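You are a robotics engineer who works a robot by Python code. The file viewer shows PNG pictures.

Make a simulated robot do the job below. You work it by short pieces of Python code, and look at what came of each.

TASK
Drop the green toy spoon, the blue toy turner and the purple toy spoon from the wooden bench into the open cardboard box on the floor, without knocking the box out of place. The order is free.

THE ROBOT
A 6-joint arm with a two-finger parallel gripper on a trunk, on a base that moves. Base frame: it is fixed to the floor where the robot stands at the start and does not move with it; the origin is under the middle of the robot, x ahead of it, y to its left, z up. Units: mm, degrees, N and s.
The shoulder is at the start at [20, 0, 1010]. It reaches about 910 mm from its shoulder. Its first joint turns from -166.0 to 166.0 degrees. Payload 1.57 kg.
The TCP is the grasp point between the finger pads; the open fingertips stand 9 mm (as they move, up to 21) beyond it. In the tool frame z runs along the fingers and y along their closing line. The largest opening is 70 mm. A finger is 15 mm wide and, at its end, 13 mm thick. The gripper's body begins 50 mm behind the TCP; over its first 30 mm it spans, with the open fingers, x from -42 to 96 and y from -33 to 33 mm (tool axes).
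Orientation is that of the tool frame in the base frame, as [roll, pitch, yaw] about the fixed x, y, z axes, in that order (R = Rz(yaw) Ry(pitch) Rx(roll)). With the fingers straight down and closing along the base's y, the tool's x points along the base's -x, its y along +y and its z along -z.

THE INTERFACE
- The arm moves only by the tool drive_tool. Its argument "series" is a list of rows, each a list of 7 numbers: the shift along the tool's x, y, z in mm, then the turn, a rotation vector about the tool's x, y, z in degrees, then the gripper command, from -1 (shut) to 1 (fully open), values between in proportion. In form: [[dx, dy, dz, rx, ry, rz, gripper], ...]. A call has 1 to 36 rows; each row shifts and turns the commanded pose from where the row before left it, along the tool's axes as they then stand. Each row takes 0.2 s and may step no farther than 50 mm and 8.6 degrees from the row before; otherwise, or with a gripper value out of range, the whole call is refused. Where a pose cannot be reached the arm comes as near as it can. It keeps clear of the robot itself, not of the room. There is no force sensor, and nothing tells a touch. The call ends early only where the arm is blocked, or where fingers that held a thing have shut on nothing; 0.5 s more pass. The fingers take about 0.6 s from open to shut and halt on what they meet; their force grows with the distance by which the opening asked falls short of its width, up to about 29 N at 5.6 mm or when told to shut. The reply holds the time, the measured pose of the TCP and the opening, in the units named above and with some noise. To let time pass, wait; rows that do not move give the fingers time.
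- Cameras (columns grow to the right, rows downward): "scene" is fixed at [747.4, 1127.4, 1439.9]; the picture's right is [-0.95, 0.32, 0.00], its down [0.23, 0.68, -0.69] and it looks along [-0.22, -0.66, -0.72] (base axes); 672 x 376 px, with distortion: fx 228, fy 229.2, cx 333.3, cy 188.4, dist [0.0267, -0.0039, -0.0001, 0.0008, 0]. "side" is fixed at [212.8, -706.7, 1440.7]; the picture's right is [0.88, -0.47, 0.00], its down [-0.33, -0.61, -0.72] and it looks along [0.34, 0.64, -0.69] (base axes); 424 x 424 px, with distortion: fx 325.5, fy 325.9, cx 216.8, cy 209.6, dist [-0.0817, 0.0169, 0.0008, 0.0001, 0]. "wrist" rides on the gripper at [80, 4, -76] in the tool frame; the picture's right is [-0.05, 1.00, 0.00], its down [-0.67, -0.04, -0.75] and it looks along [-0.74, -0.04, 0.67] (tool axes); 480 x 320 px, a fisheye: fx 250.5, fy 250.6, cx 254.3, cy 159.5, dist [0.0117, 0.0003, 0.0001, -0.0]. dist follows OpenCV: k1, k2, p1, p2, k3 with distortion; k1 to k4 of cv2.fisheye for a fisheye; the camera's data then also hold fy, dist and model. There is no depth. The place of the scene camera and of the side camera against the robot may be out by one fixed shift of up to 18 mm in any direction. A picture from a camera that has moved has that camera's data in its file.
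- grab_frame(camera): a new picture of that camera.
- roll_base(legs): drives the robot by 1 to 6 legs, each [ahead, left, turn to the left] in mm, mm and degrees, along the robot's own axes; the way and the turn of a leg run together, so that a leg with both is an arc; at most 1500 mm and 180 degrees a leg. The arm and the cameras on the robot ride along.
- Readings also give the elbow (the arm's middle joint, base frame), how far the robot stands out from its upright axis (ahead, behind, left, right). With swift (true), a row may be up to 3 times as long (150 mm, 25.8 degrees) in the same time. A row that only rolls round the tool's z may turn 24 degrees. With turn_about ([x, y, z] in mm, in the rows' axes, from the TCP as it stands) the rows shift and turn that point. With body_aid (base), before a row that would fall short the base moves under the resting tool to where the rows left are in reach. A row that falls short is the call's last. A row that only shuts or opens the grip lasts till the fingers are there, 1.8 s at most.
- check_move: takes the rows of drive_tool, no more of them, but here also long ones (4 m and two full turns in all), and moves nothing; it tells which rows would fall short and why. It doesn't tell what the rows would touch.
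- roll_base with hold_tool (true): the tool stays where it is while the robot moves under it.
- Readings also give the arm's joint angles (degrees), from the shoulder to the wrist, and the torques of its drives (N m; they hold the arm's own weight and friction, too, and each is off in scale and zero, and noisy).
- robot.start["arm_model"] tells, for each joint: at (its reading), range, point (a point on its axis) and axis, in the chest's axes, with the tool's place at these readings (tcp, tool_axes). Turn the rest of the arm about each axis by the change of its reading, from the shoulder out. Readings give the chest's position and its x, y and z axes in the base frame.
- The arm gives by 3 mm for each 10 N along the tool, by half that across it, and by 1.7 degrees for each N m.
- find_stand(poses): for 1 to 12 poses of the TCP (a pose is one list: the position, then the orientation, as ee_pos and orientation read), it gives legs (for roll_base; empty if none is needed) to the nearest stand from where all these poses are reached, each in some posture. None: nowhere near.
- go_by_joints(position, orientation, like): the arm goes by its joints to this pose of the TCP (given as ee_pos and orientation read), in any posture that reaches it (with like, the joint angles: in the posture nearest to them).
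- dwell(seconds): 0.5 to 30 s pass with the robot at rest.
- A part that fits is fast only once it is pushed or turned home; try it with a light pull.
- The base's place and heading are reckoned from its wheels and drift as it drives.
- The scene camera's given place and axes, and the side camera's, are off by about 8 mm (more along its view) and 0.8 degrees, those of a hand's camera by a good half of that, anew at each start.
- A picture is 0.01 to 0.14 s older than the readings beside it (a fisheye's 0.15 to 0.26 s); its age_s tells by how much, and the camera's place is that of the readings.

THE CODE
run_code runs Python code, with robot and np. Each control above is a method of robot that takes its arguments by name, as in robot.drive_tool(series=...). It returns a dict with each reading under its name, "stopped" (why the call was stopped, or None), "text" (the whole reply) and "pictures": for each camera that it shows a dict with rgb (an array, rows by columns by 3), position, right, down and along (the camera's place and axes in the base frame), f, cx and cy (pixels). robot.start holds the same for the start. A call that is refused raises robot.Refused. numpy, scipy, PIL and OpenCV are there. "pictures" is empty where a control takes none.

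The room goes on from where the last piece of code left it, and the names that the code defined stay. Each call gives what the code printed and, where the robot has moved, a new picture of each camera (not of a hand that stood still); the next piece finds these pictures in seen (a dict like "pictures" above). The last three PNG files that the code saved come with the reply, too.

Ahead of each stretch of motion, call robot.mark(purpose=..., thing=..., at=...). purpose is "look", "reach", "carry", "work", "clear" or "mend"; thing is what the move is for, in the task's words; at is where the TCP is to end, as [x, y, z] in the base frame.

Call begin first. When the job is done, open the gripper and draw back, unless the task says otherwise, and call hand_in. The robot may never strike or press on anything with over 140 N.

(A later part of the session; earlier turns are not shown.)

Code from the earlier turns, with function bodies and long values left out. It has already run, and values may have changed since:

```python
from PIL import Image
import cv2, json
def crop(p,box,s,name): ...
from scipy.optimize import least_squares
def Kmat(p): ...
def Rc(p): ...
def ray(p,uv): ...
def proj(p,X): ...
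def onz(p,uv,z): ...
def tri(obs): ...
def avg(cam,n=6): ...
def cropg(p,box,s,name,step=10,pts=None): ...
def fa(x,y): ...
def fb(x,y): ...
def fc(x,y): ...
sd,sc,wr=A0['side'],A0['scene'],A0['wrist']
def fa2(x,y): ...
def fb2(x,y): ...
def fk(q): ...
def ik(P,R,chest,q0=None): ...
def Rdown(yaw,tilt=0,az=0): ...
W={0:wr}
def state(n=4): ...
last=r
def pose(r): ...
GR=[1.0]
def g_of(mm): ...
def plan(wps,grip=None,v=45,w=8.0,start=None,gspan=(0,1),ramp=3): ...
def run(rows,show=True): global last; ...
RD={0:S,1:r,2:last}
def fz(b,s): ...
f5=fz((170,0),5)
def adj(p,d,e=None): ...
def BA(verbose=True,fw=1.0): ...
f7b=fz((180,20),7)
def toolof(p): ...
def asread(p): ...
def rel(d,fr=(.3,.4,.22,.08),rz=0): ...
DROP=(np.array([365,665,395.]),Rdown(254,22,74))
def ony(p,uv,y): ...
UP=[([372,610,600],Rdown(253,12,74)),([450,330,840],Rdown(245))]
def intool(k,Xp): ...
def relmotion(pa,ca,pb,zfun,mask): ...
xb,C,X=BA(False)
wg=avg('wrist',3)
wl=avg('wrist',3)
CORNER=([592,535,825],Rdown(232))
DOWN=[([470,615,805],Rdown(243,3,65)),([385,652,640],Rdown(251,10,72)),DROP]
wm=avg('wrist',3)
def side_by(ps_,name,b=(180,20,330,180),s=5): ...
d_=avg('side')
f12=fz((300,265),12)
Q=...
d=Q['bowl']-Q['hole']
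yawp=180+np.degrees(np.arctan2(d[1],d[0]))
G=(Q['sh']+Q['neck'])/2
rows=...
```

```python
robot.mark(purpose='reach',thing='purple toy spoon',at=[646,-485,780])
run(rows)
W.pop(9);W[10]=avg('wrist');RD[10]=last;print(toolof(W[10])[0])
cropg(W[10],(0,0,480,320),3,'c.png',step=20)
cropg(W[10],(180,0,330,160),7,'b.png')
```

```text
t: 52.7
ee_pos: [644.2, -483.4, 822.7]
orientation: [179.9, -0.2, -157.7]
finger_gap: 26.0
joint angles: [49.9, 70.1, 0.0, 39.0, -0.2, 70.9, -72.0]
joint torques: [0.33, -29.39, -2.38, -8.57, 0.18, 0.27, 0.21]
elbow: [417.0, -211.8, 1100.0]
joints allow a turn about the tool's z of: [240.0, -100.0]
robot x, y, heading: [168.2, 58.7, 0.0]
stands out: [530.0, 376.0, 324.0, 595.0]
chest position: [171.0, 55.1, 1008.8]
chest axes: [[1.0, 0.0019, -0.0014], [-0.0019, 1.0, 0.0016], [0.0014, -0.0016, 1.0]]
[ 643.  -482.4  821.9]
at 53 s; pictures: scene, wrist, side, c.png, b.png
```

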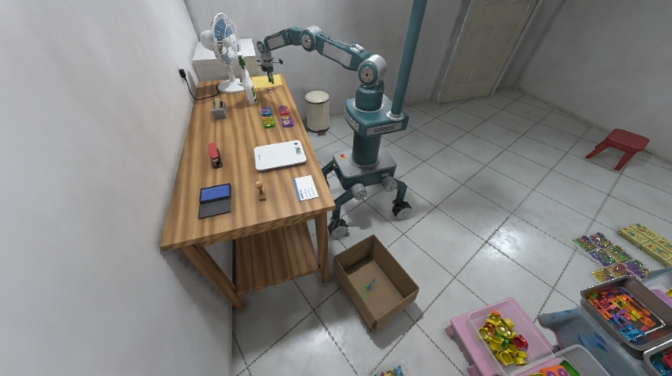

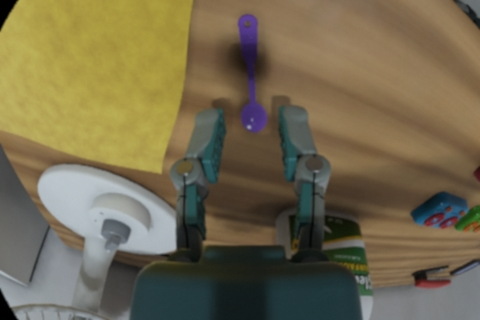

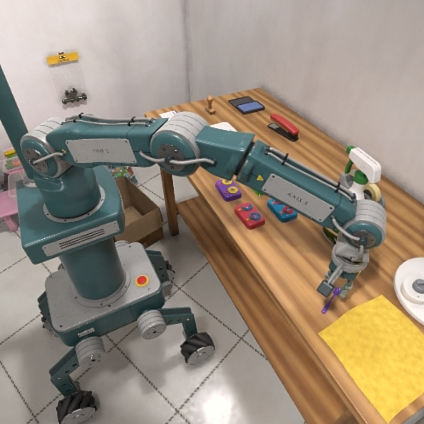

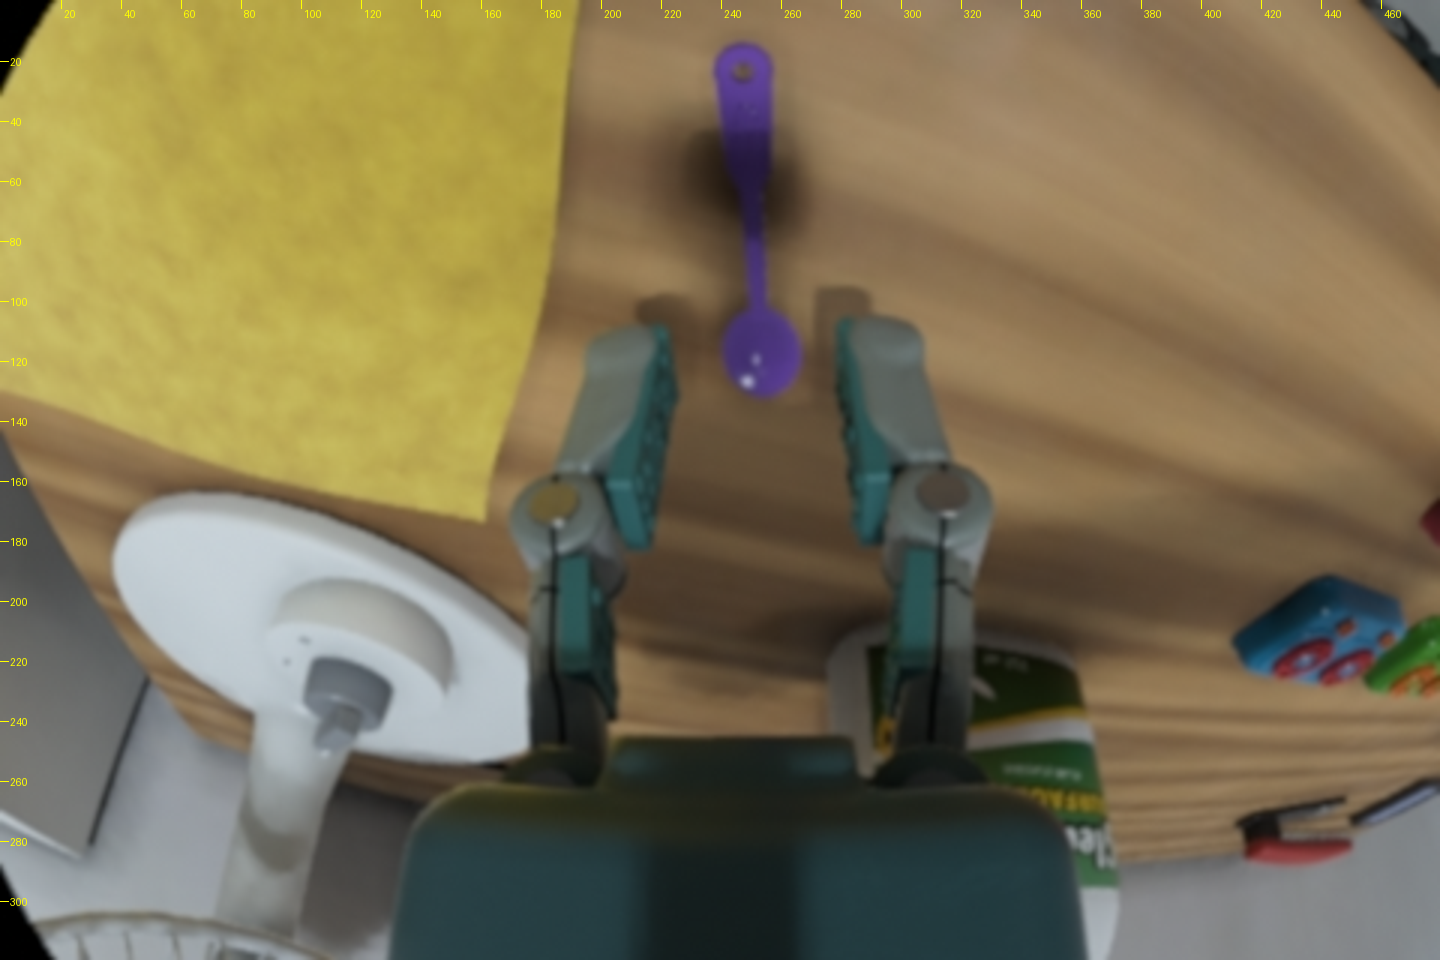

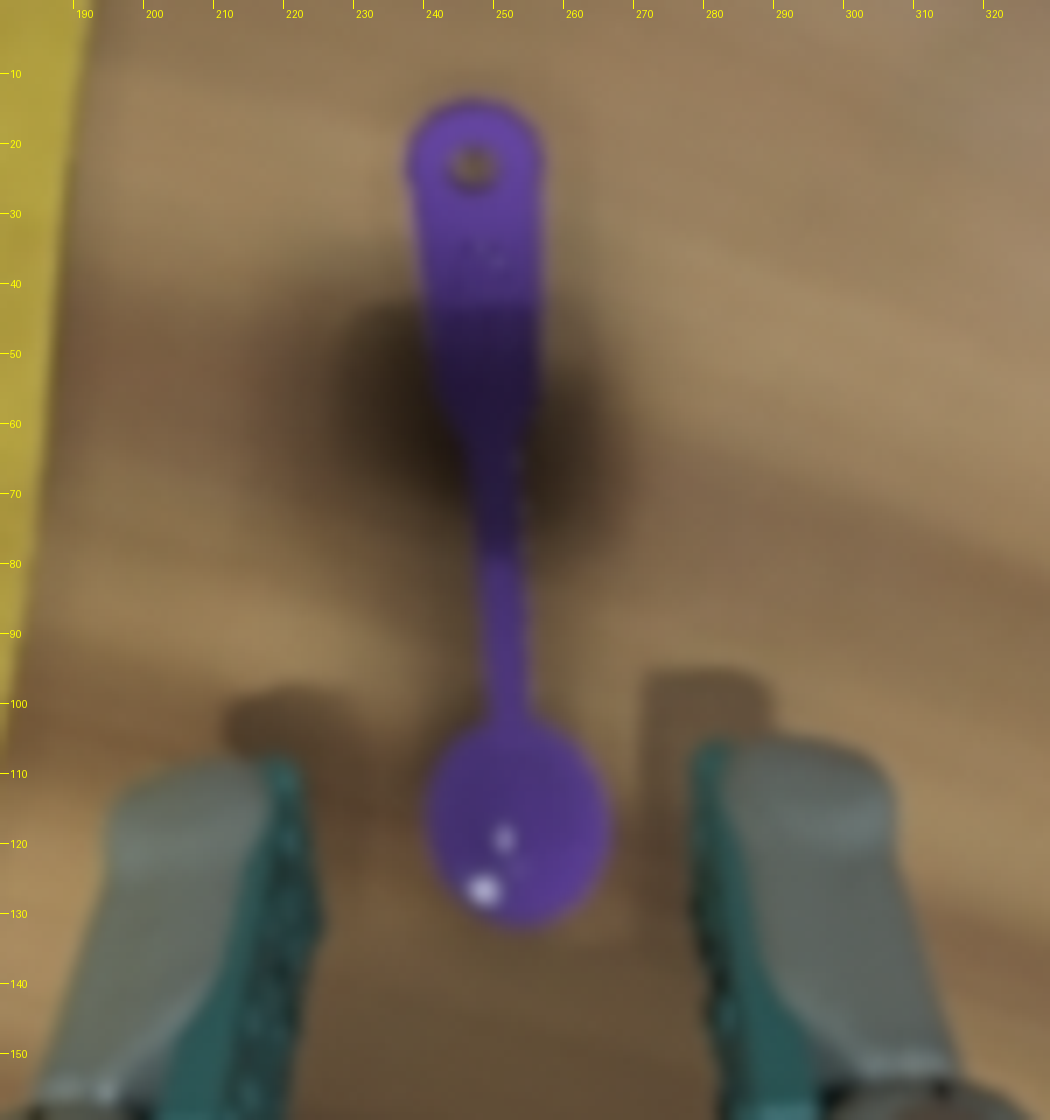

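```python
f7d=fz((180,0),7);c10=adj(W[10],xb[:6]);P,R=toolof(W[10])
Q={n:R.T@(onz(c10,f7d(*uv),z)-P) for n,(uv,z) in dict(hole=((474,168),761.5),sh=((494,450),762.5),neck=((510,715),763.5),tip=((522,930),764)).items()}
print(Q)
g=(Q['sh']+Q['neck'])/2;dz=(P[2]+last['ee_pos'][2])/2-780.0
print(g,dz)
if abs(g[0])<8 and abs(g[1])<5:
    run(rel([g[0],g[1],dz],fr=(.2,.35,.27,.13,.05)))
    W[11]=avg('wrist');print(toolof(W[11])[0])
    cropg(W[11],(180,20,330,190),7,'b.png')
```

```text
{'hole': array([35.7, -0.6, 60.5]), 'sh': array([10.8, -0.5, 59.4]), 'neck': array([-16.3,  -0.6,  58.3]), 'tip': array([-42.9,  -0.8,  57.8])}
[-2.8 -0.5 58.9] 42.30411991323513
t: 54.1
ee_pos: [647.6, -484.4, 781.0]
orientation: [179.9, -0.1, -157.7]
finger_gap: 26.0
joint angles: [49.8, 74.9, 0.0, 36.3, -0.2, 68.9, -71.9]
joint torques: [-0.18, -30.08, -2.45, -8.27, 0.14, 0.13, 0.26]
elbow: [421.2, -214.8, 1068.3]
joints allow a turn about the tool's z of: [240.0, -100.0]
robot x, y, heading: [168.2, 58.7, 0.0]
stands out: [533.0, 376.0, 324.0, 596.0]
chest position: [171.1, 55.1, 1008.8]
chest axes: [[1.0, 0.0019, -0.0014], [-0.0019, 1.0, 0.0016], [0.0014, -0.0016, 1.0]]
[ 646.9 -482.3  780.6]
at 54 s; pictures: scene, wrist, side, b.png
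```

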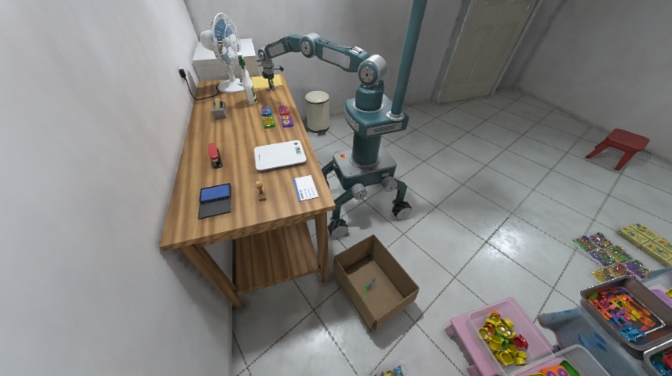

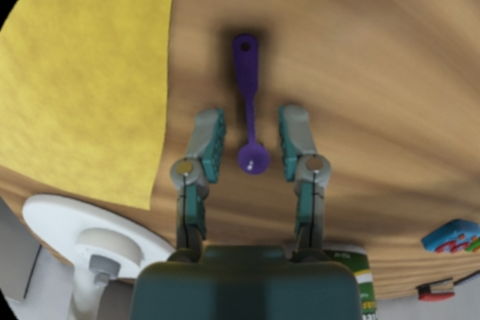

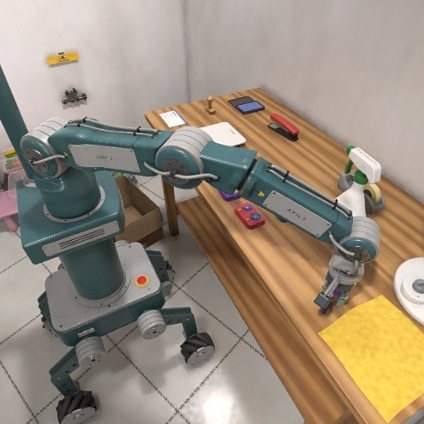

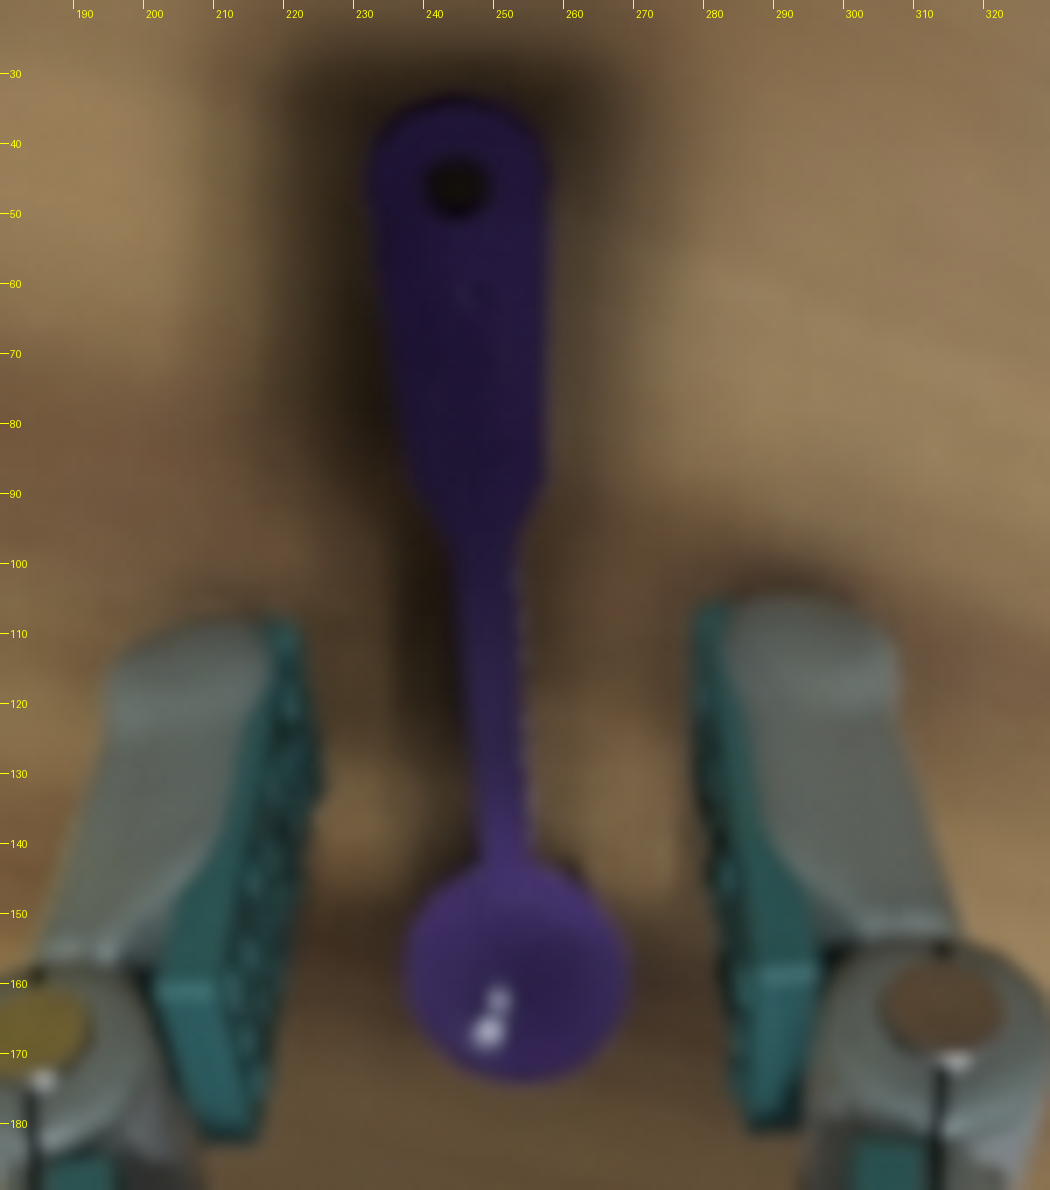

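```python
c11=dict(c10);c11['position']=c10['position']+R@np.array([g[0],g[1],dz]);P11=P+R@np.array([g[0],g[1],dz])
for n,(a,b) in dict(hole=((474,168),(457,188)),end=((474,98),(457,95)),sh=((494,450),(485,545)),neck=((510,715),(505,862)),tip=((522,930),(521,1082))).items():
    Xp,e=tri([(c10,f7d(*a)),(c11,f7b(*b))]);print(n,R.T@(Xp-P11),e)
def bright(p,k): q=dict(p);q['rgb']=(np.clip(p['rgb']/255.*k,0,1)**.7*255).astype(np.uint8);return q
side_by([bright(wg,2),bright(W[11],2)],'a.png',b=(205,25,295,150),s=8)
```

```text
hole [35.4 -0.6 27.8] [array([-0.2, -0. ]), array([0.2, 0. ])]
end [41.6 -0.2 28. ] [array([-0.1, -0. ]), array([0.2, 0. ])]
sh [ 8.6 -0.5 27. ] [array([-0.2, -0. ]), array([0.2, 0. ])]
neck [-17.3  -0.5  21.4] [array([-0.2, -0. ]), array([0.3, 0. ])]
tip [-47.   -0.8  22.9] [array([-0.2, -0. ]), array([0.2, 0. ])]
at 54 s; pictures: a.png
```

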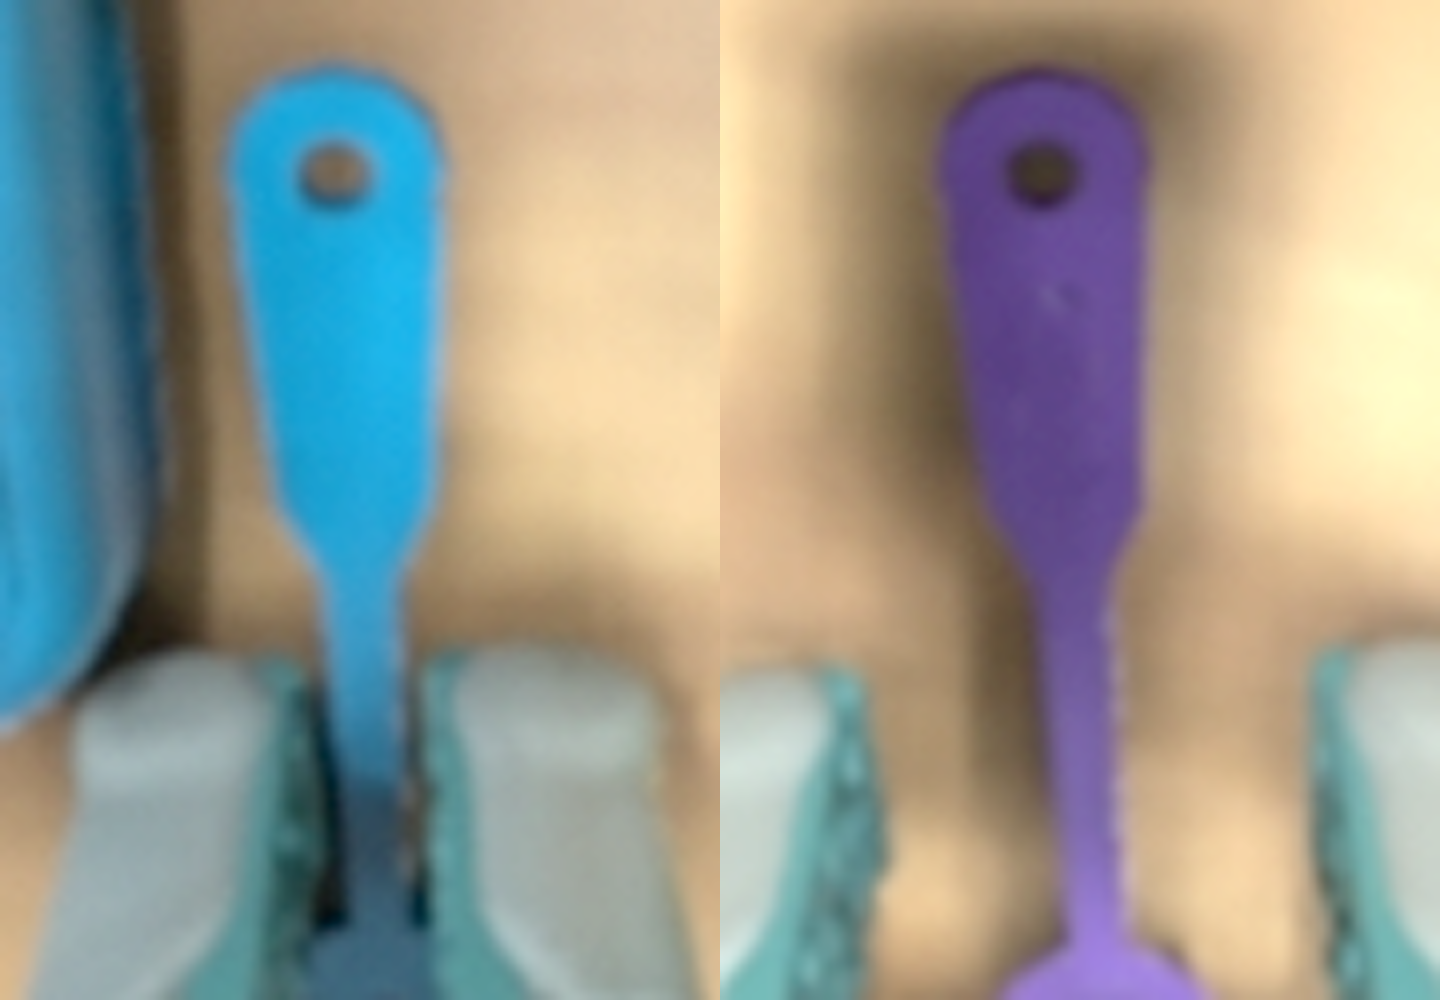

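```python
def ortho(p,c,z,x0,y0,n,s):
    xs,ys=np.meshgrid(x0+np.arange(n)/s,y0+np.arange(n)/s)
    uv=proj(c,np.c_[xs.ravel(),ys.ravel(),np.full(xs.size,z)]).reshape(n,n,2).astype(np.float32)
    m=np.ones((320,480),np.uint8);m[90:,160:340]=0;m[:4]=0;m[:,:20]=0;m[:,440:]=0;m[185:]=0;m[160:,:150]=0;m[:,215:290]=0
    return cv2.remap(p['rgb'],uv[...,0],uv[...,1],cv2.INTER_CUBIC),cv2.remap(m,uv[...,0],uv[...,1],cv2.INTER_NEAREST),uv
oa,ma,ua=ortho(W[10],c10,759.5,540,-680,700,2);ob,mb,ub=ortho(W[11],c11,759.5,540,-680,700,2)
def hp(o):
    g_=np.log(o.astype(np.float32).mean(2)+5);h=cv2.GaussianBlur(g_,(0,0),1.5)-cv2.GaussianBlur(g_,(0,0),7);return np.clip(128+h*2500,0,255).astype(np.uint8)
ha,hb=hp(oa),hp(ob);mm=cv2.erode(ma&mb,np.ones((25,25),np.uint8))
p0=cv2.goodFeaturesToTrack(ha,300,.02,8,mask=mm,blockSize=11)
p1,st,er=cv2.calcOpticalFlowPyrLK(ha,hb,p0,None,winSize=(31,31),maxLevel=1)
pb,st2,_=cv2.calcOpticalFlowPyrLK(hb,ha,p1,None,winSize=(31,31),maxLevel=1)
ok=(np.linalg.norm(pb-p0,axis=2)[:,0]<.4);p0=p0[ok,0];p1=p1[ok,0];print(len(p0))
toX=lambda p:np.c_[540+p[:,0]/2,-680+p[:,1]/2,np.full(len(p),759.5)]
Xa=toX(p0);uvb=proj(c11,toX(p1))
far=[(X['bring'],None)]
extra=[(onz(c10,f7d(474,168),761.3),f7b(457,188))]*5
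Xa=np.r_[Xa,[a for a,b in extra]];uvb=np.r_[uvb,[b for a,b in extra]]
s=least_squares(lambda e:np.r_[(proj(adj(c11,np.zeros(6),e),Xa)-uvb).ravel(),e[3:]/.15*.3],np.zeros(6),loss='soft_l1',f_scale=.3)
print(np.round(s.x,2).tolist(),np.median(abs(s.fun)))
H=c10['position'][2]-759.5;k=dz/(dz-s.x[2]);print('bench in tool z',(H*k-dz)-(c11['position'][2]-P11[2]))
Image.fromarray(np.hstack([np.dstack([ha,hb,hb])*(ma&mb)[...,None],(oa//2+ob//2)])).save('a.png')
```

```text
139
[0.51, 0.44, 1.22, -0.06, 0.05, 0.02] 0.08162756897188217
bench in tool z 24.212599805169532
at 54 s; pictures: a.png
```

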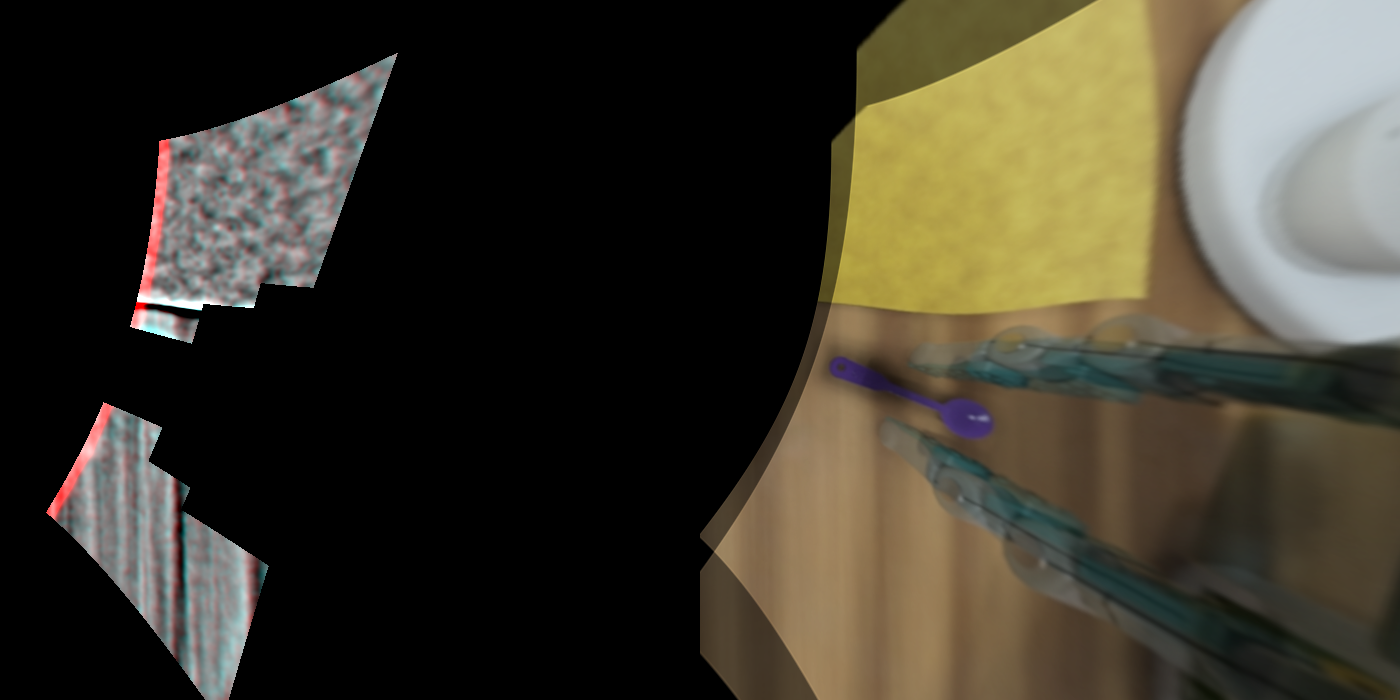

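```python
run([[0,-.4,2.0,0,0,0,GR[0]],[0,0,0,0,0,0,-1]])
wg2=avg('wrist',3);cropg(bright(wg2,1.5),(180,20,330,190),7,'b.png');print(toolof(wg2)[0])
```

```text
t: 54.8
ee_pos: [648.0, -484.3, 781.2]
orientation: [180.0, -0.1, -157.7]
finger_gap: 7.4
joint angles: [49.7, 75.0, 0.0, 36.0, -0.2, 69.0, -71.8]
joint torques: [-0.07, -26.25, -2.09, -6.04, 0.25, 0.26, 0.22]
elbow: [426.6, -217.4, 1068.3]
joints allow a turn about the tool's z of: [240.0, -100.0]
robot x, y, heading: [168.2, 58.7, 0.0]
stands out: [533.0, 376.0, 324.0, 596.0]
chest position: [170.9, 55.2, 1008.8]
chest axes: [[1.0, 0.0018, -0.0012], [-0.0018, 1.0, 0.0014], [0.0012, -0.0014, 1.0]]
[ 647.4 -482.2  780.8]
at 55 s; pictures: scene, wrist, side, b.png
```

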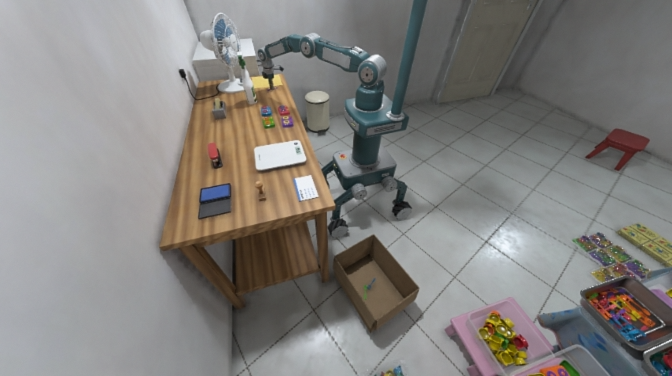

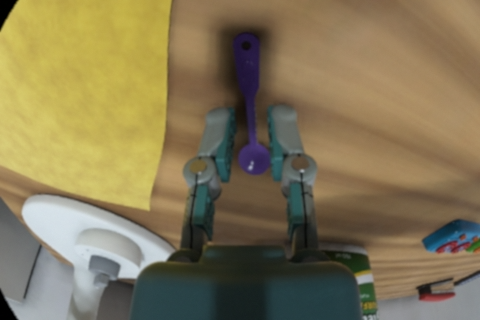

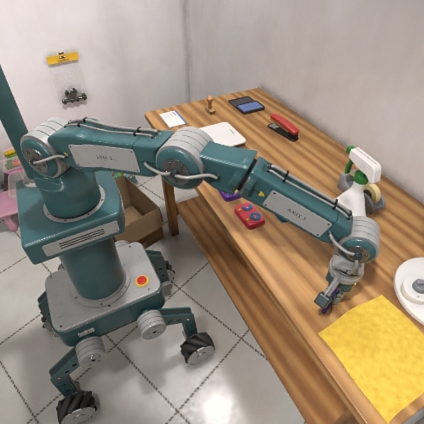

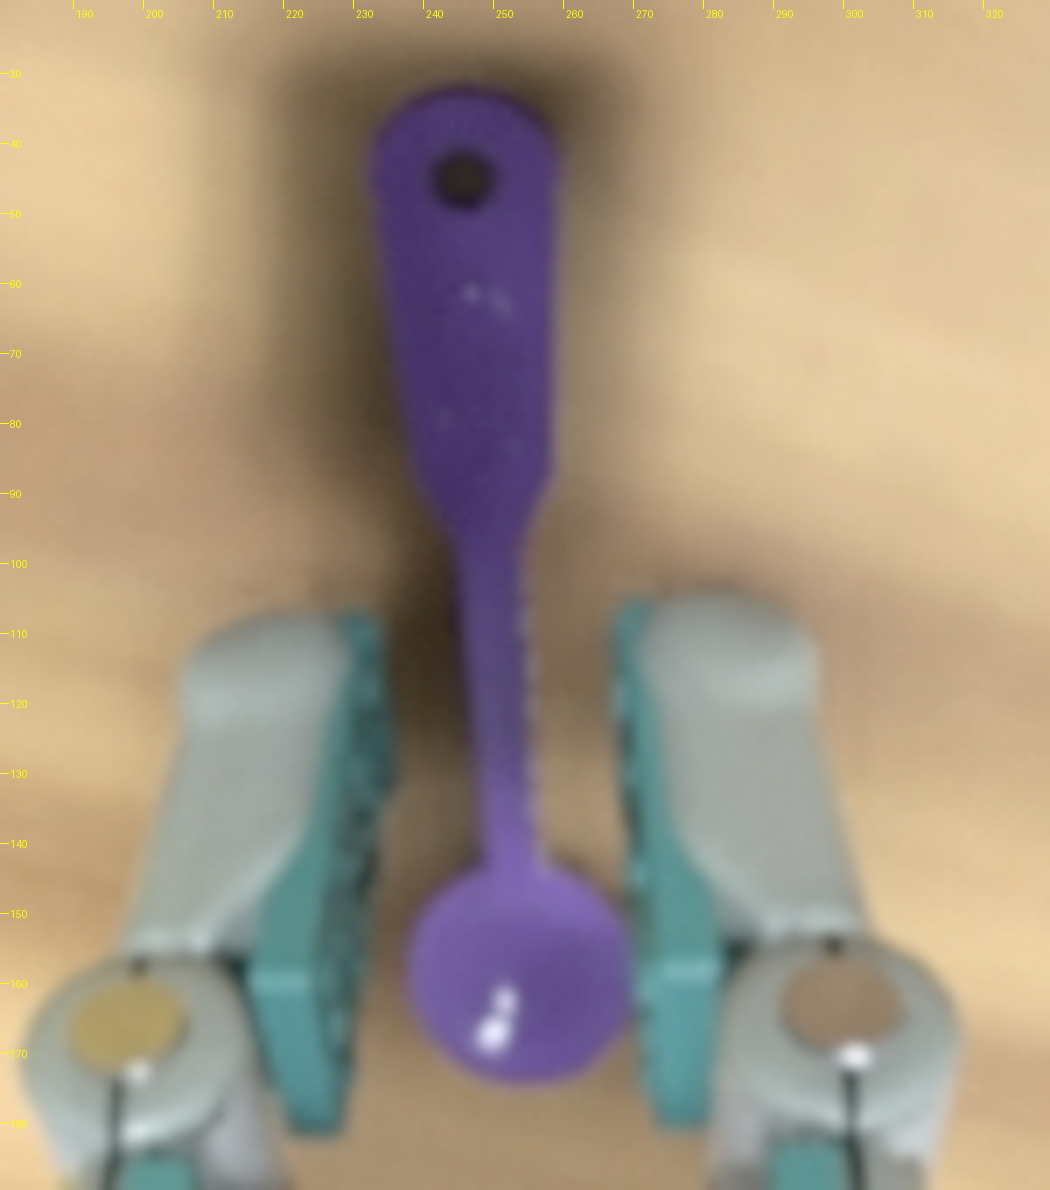

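```python
robot.mark(purpose='carry',thing='purple toy spoon',at=DROP[0].tolist())
run(rel([0,0,-40],fr=(.02,.08,.18,.26,.25,.15,.06)))
wl2=avg('wrist',3);side_by([bright(wg2,1.3),bright(wl2,1.3)],'b.png');print(toolof(wl2)[0])
```

```text
t: 56.5
ee_pos: [647.8, -482.9, 817.3]
orientation: [179.9, -0.2, -157.7]
finger_gap: 7.4
joint angles: [49.7, 71.5, 0.0, 36.9, -0.2, 71.7, -71.8]
joint torques: [0.2, -28.68, -2.33, -8.77, 0.2, 0.3, 0.17]
elbow: [421.1, -215.2, 1090.0]
joints allow a turn about the tool's z of: [240.0, -100.0]
robot x, y, heading: [168.2, 58.7, 0.0]
stands out: [534.0, 376.0, 324.0, 596.0]
chest position: [171.1, 55.1, 1008.8]
chest axes: [[1.0, 0.0019, -0.0014], [-0.0019, 1.0, 0.0015], [0.0014, -0.0015, 1.0]]
[ 646.9 -482.2  817.7]
at 57 s; pictures: scene, wrist, side, b.png
```

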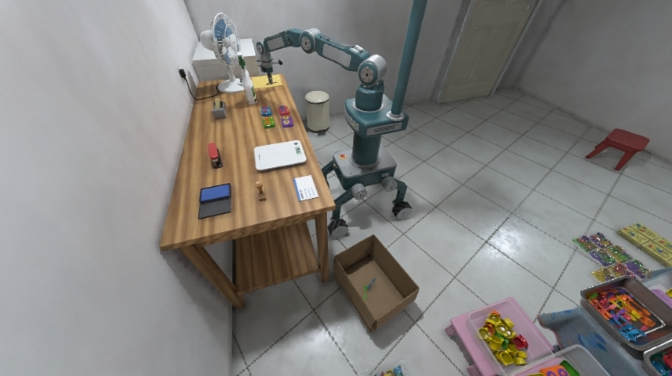

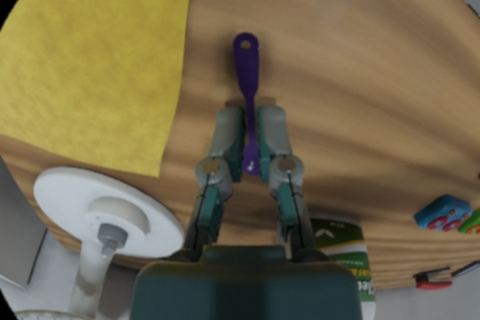

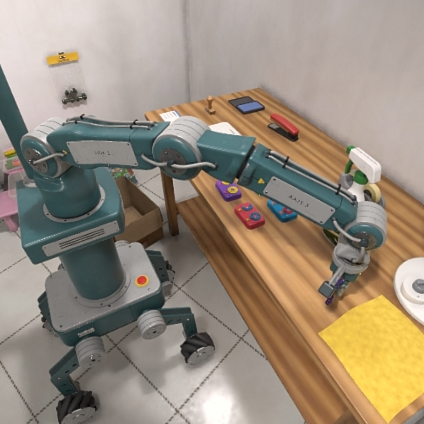

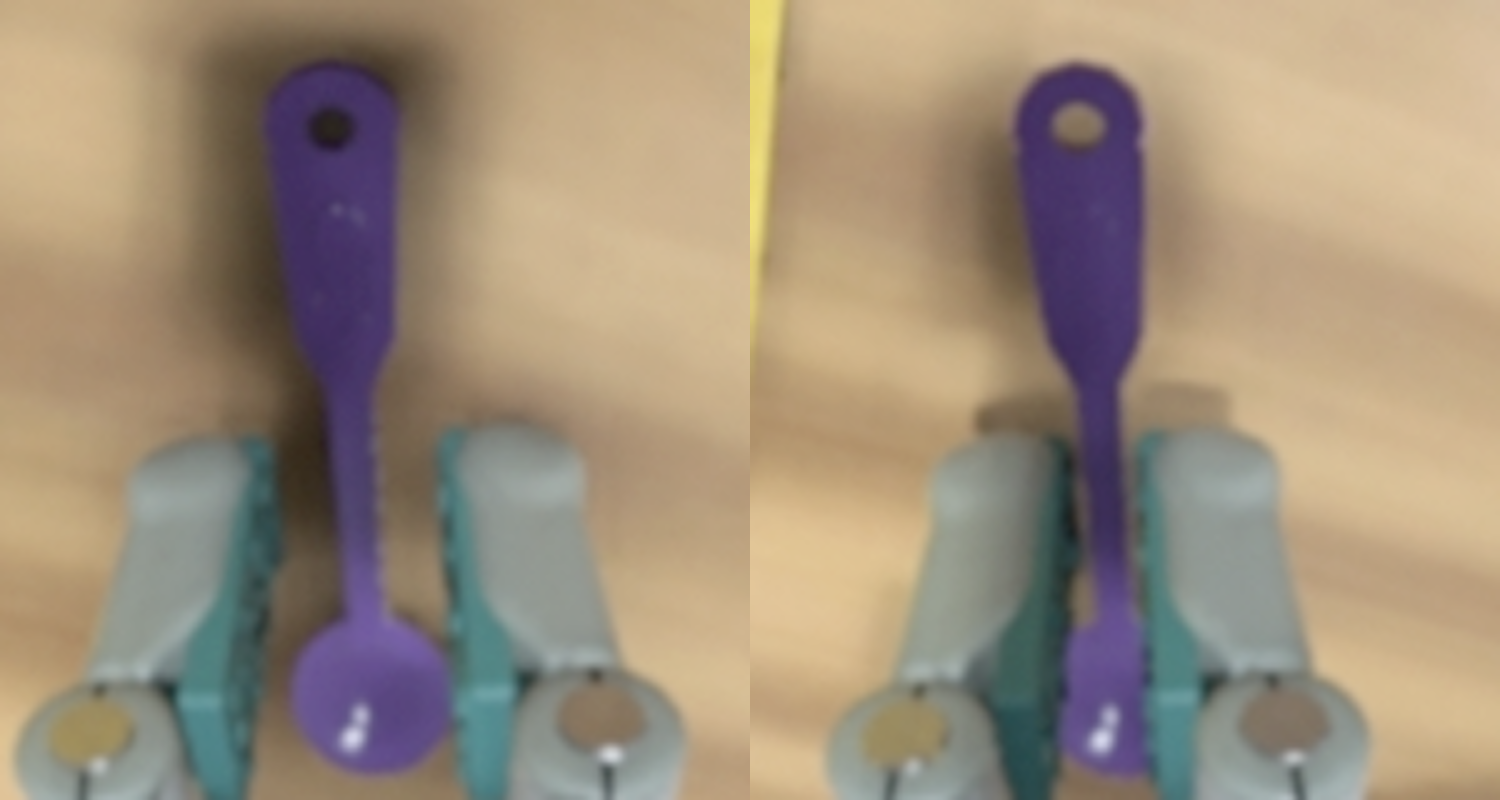

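```python
rows,ps=plan([([625,-300,835],Rdown(207)),CORNER],v=42,ramp=4)
print(len(rows),robot.check_move(series=rows)['text'])
run(rows)
wm2=avg('wrist',3);side_by([bright(wl2,1.3),bright(wm2,1.3)],'b.png')
def purp(p):
    a=p['rgb'][20:100,220:275].astype(float);m=(a[...,2]>a[...,1]*1.35)&(a[...,2]>a[...,0]);v,u=np.nonzero(m);return np.array([u.mean(),v.mean(),m.sum()/100])
print(purp(wl2),purp(wm2))
if not last['stopped'] and last['finger_gap']>6 and np.abs(purp(wl2)-purp(wm2)).max()<3:
    rows,ps=plan(DOWN,v=38,ramp=4);run(rows)
```

```text
28 every row is in reach
t: 63.2
ee_pos: [594.4, 534.0, 824.1]
orientation: [-179.8, 0.1, -128.0]
finger_gap: 7.4
joint angles: [-49.6, 52.7, 0.0, 73.5, -0.2, 53.5, -2.3]
joint torques: [0.56, -25.46, -1.97, -7.65, 0.21, 0.35, 0.26]
elbow: [391.7, 294.0, 1202.4]
joints allow a turn about the tool's z of: [170.0, -170.0]
robot x, y, heading: [168.2, 58.7, 0.0]
stands out: [483.0, 376.0, 536.0, 325.0]
chest position: [171.3, 57.9, 1009.2]
chest axes: [[1.0, 0.0019, -0.0012], [-0.0019, 1.0, -0.0027], [0.0012, 0.0027, 1.0]]
[26.6 45.1 12.3] [27.  44.8 14.3]
t: 67.6
ee_pos: [364.2, 664.2, 395.3]
orientation: [179.7, 21.9, -106.0]
finger_gap: 7.4
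joint angles: [-73.7, 110.0, 0.0, 35.8, 1.4, 12.2, -1.5]
joint torques: [0.08, -26.22, -2.35, -5.8, 0.1, -0.36, 0.24]
elbow: [279.2, 370.9, 851.7]
joints allow a turn about the tool's z of: [170.0, -170.0]
robot x, y, heading: [168.2, 58.7, 0.0]
stands out: [377.0, 377.0, 628.0, 324.0]
chest position: [169.8, 60.8, 1009.2]
chest axes: [[1.0, 0.0019, -0.0006], [-0.0019, 1.0, -0.0032], [0.0006, 0.0032, 1.0]]
at 68 s; pictures: scene, wrist, side, b.png
```

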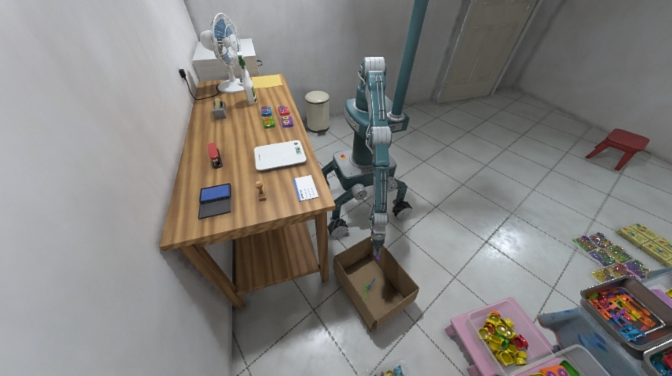

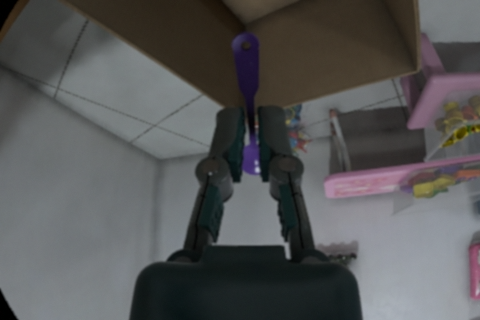

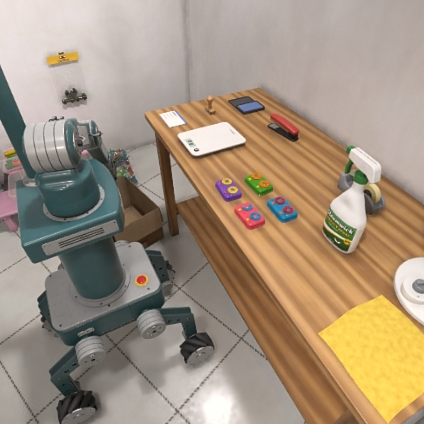

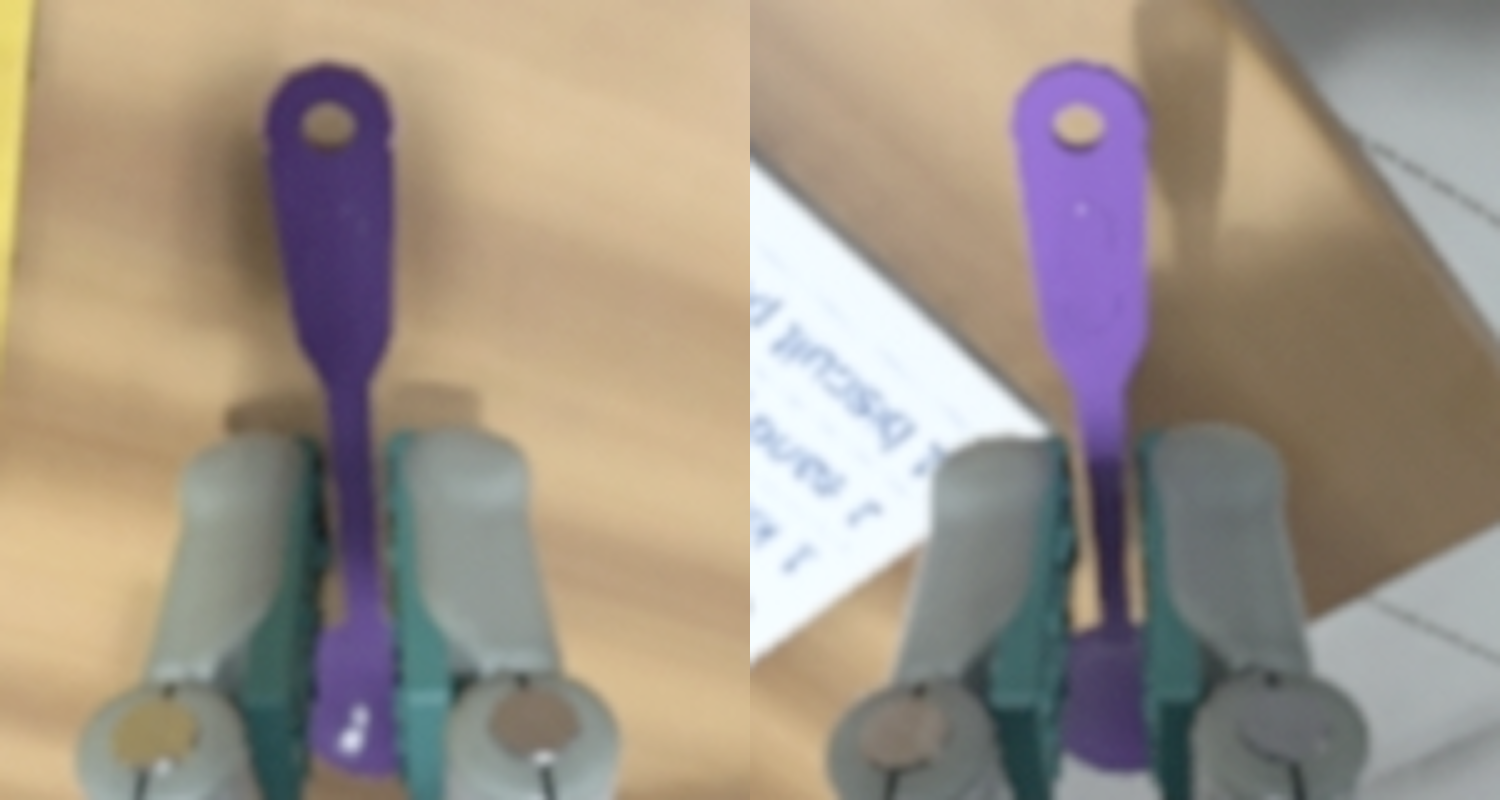

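```python
robot.mark(purpose='clear',thing='purple toy spoon',at=[360,570,620])
GR[0]=1.0
rows,ps=plan([([360,570,620],Rdown(252,8,72))])
run([[0,0,0,0,0,0,1.0]]+rows)
sE=avg('scene');dE=avg('side')
side_by([sc,sE],'a.png',b=(320,220,430,340),s=7)
side_by([sd,dE],'b.png',b=(140,80,424,424),s=3)
```

```text
t: 71.2
ee_pos: [360.5, 571.8, 620.1]
orientation: [-179.8, 8.1, -108.1]
finger_gap: 69.7
joint angles: [-71.6, 64.7, 0.0, 93.2, -0.2, 13.8, 0.0]
joint torques: [0.66, -24.11, -2.17, -3.96, 0.22, 0.11, 0.21]
elbow: [299.6, 382.5, 1130.4]
joints allow a turn about the tool's z of: [170.0, -170.0]
robot x, y, heading: [168.2, 58.7, 0.0]
stands out: [377.0, 377.0, 551.0, 324.0]
chest position: [169.8, 60.6, 1009.2]
chest axes: [[1.0, 0.0019, -0.0006], [-0.0019, 1.0, -0.003], [0.0006, 0.003, 1.0]]
at 71 s; pictures: scene, wrist, side, a.png, b.png
```

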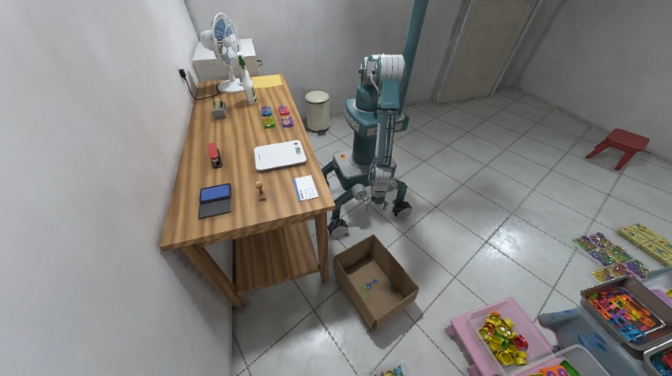

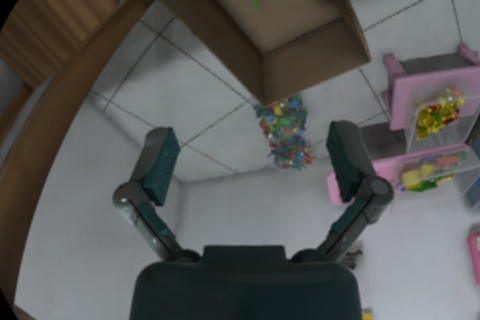

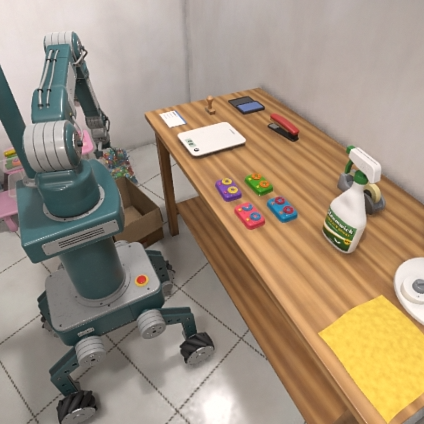

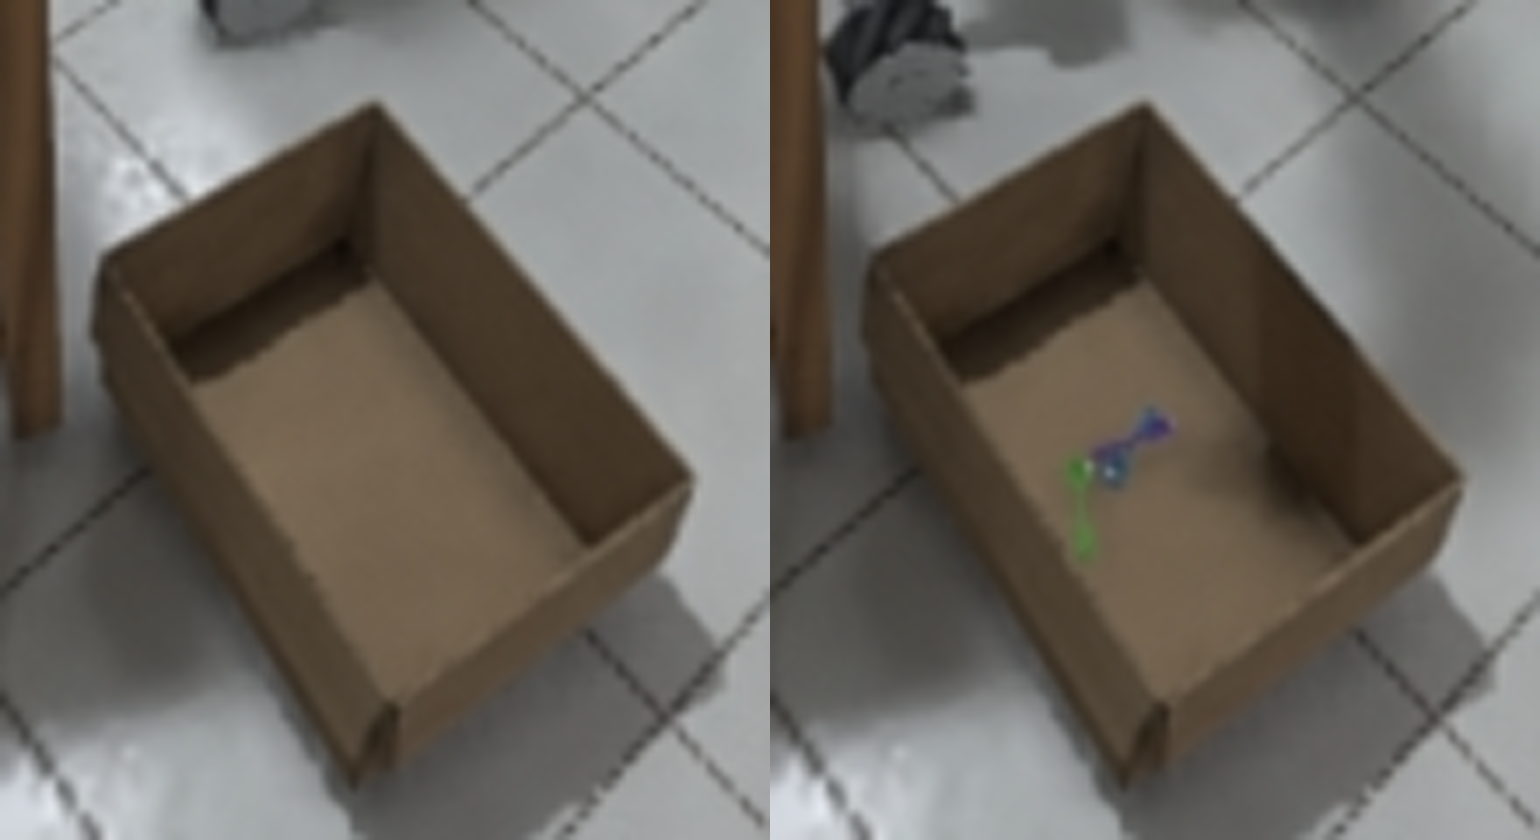

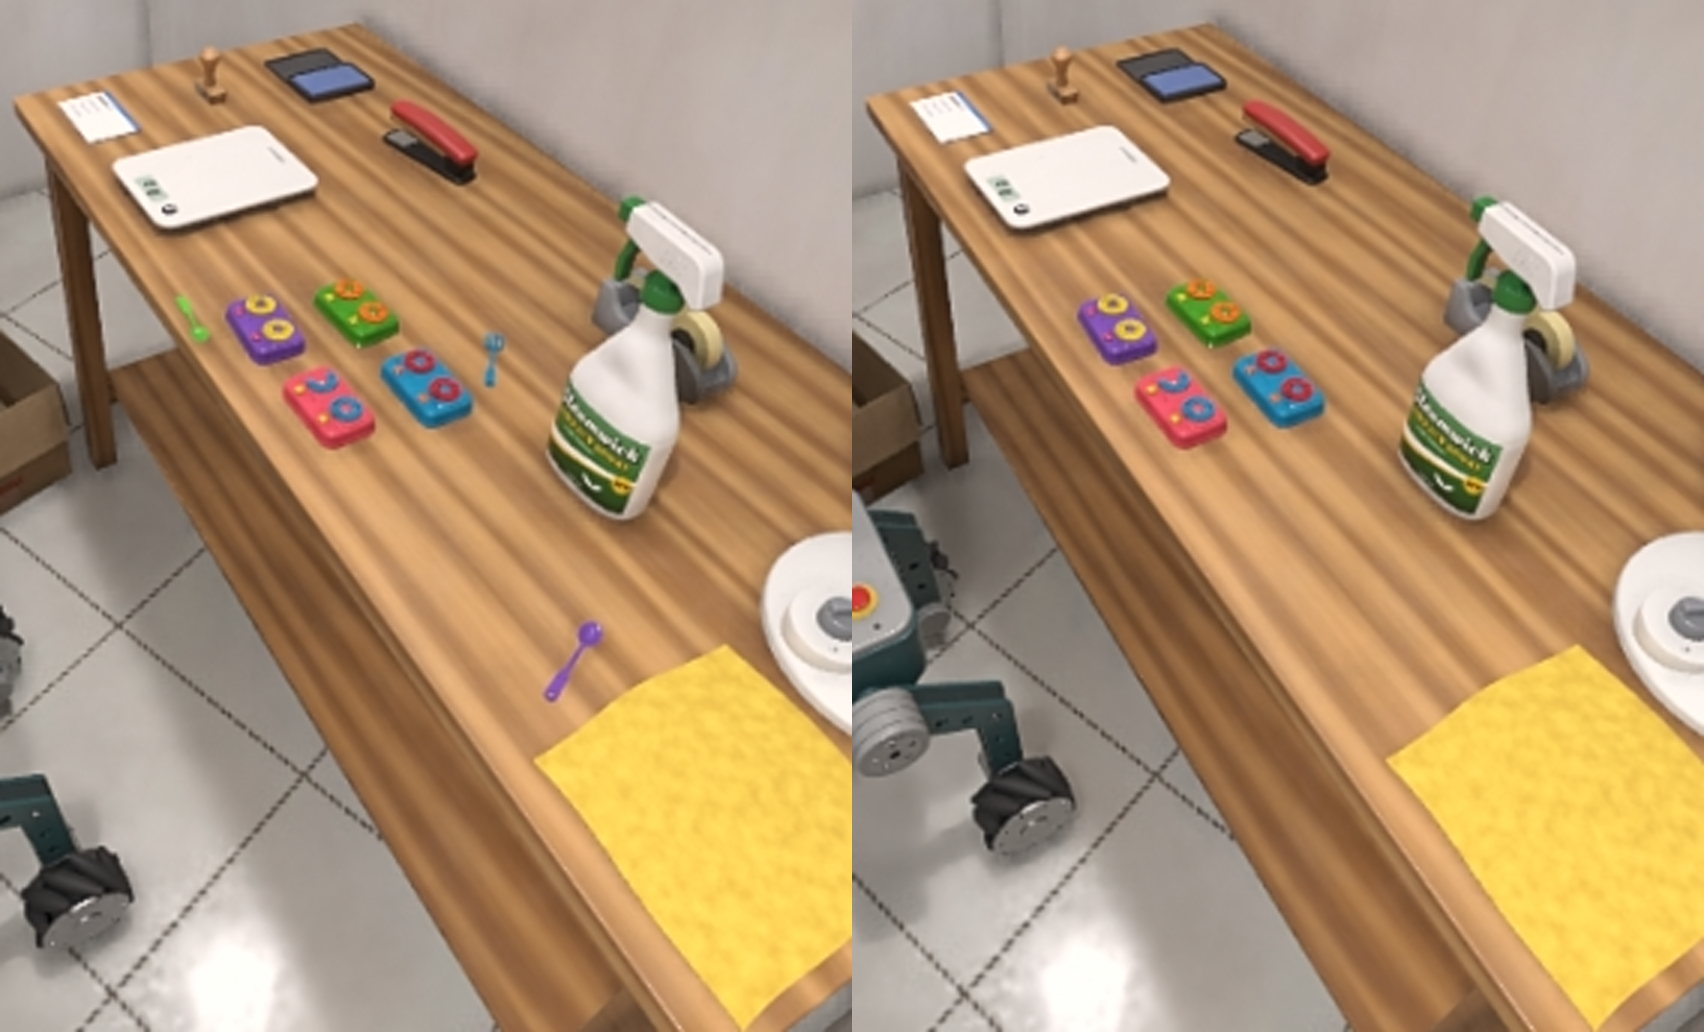

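Request:
hand_in()

```text
Handed in.
```

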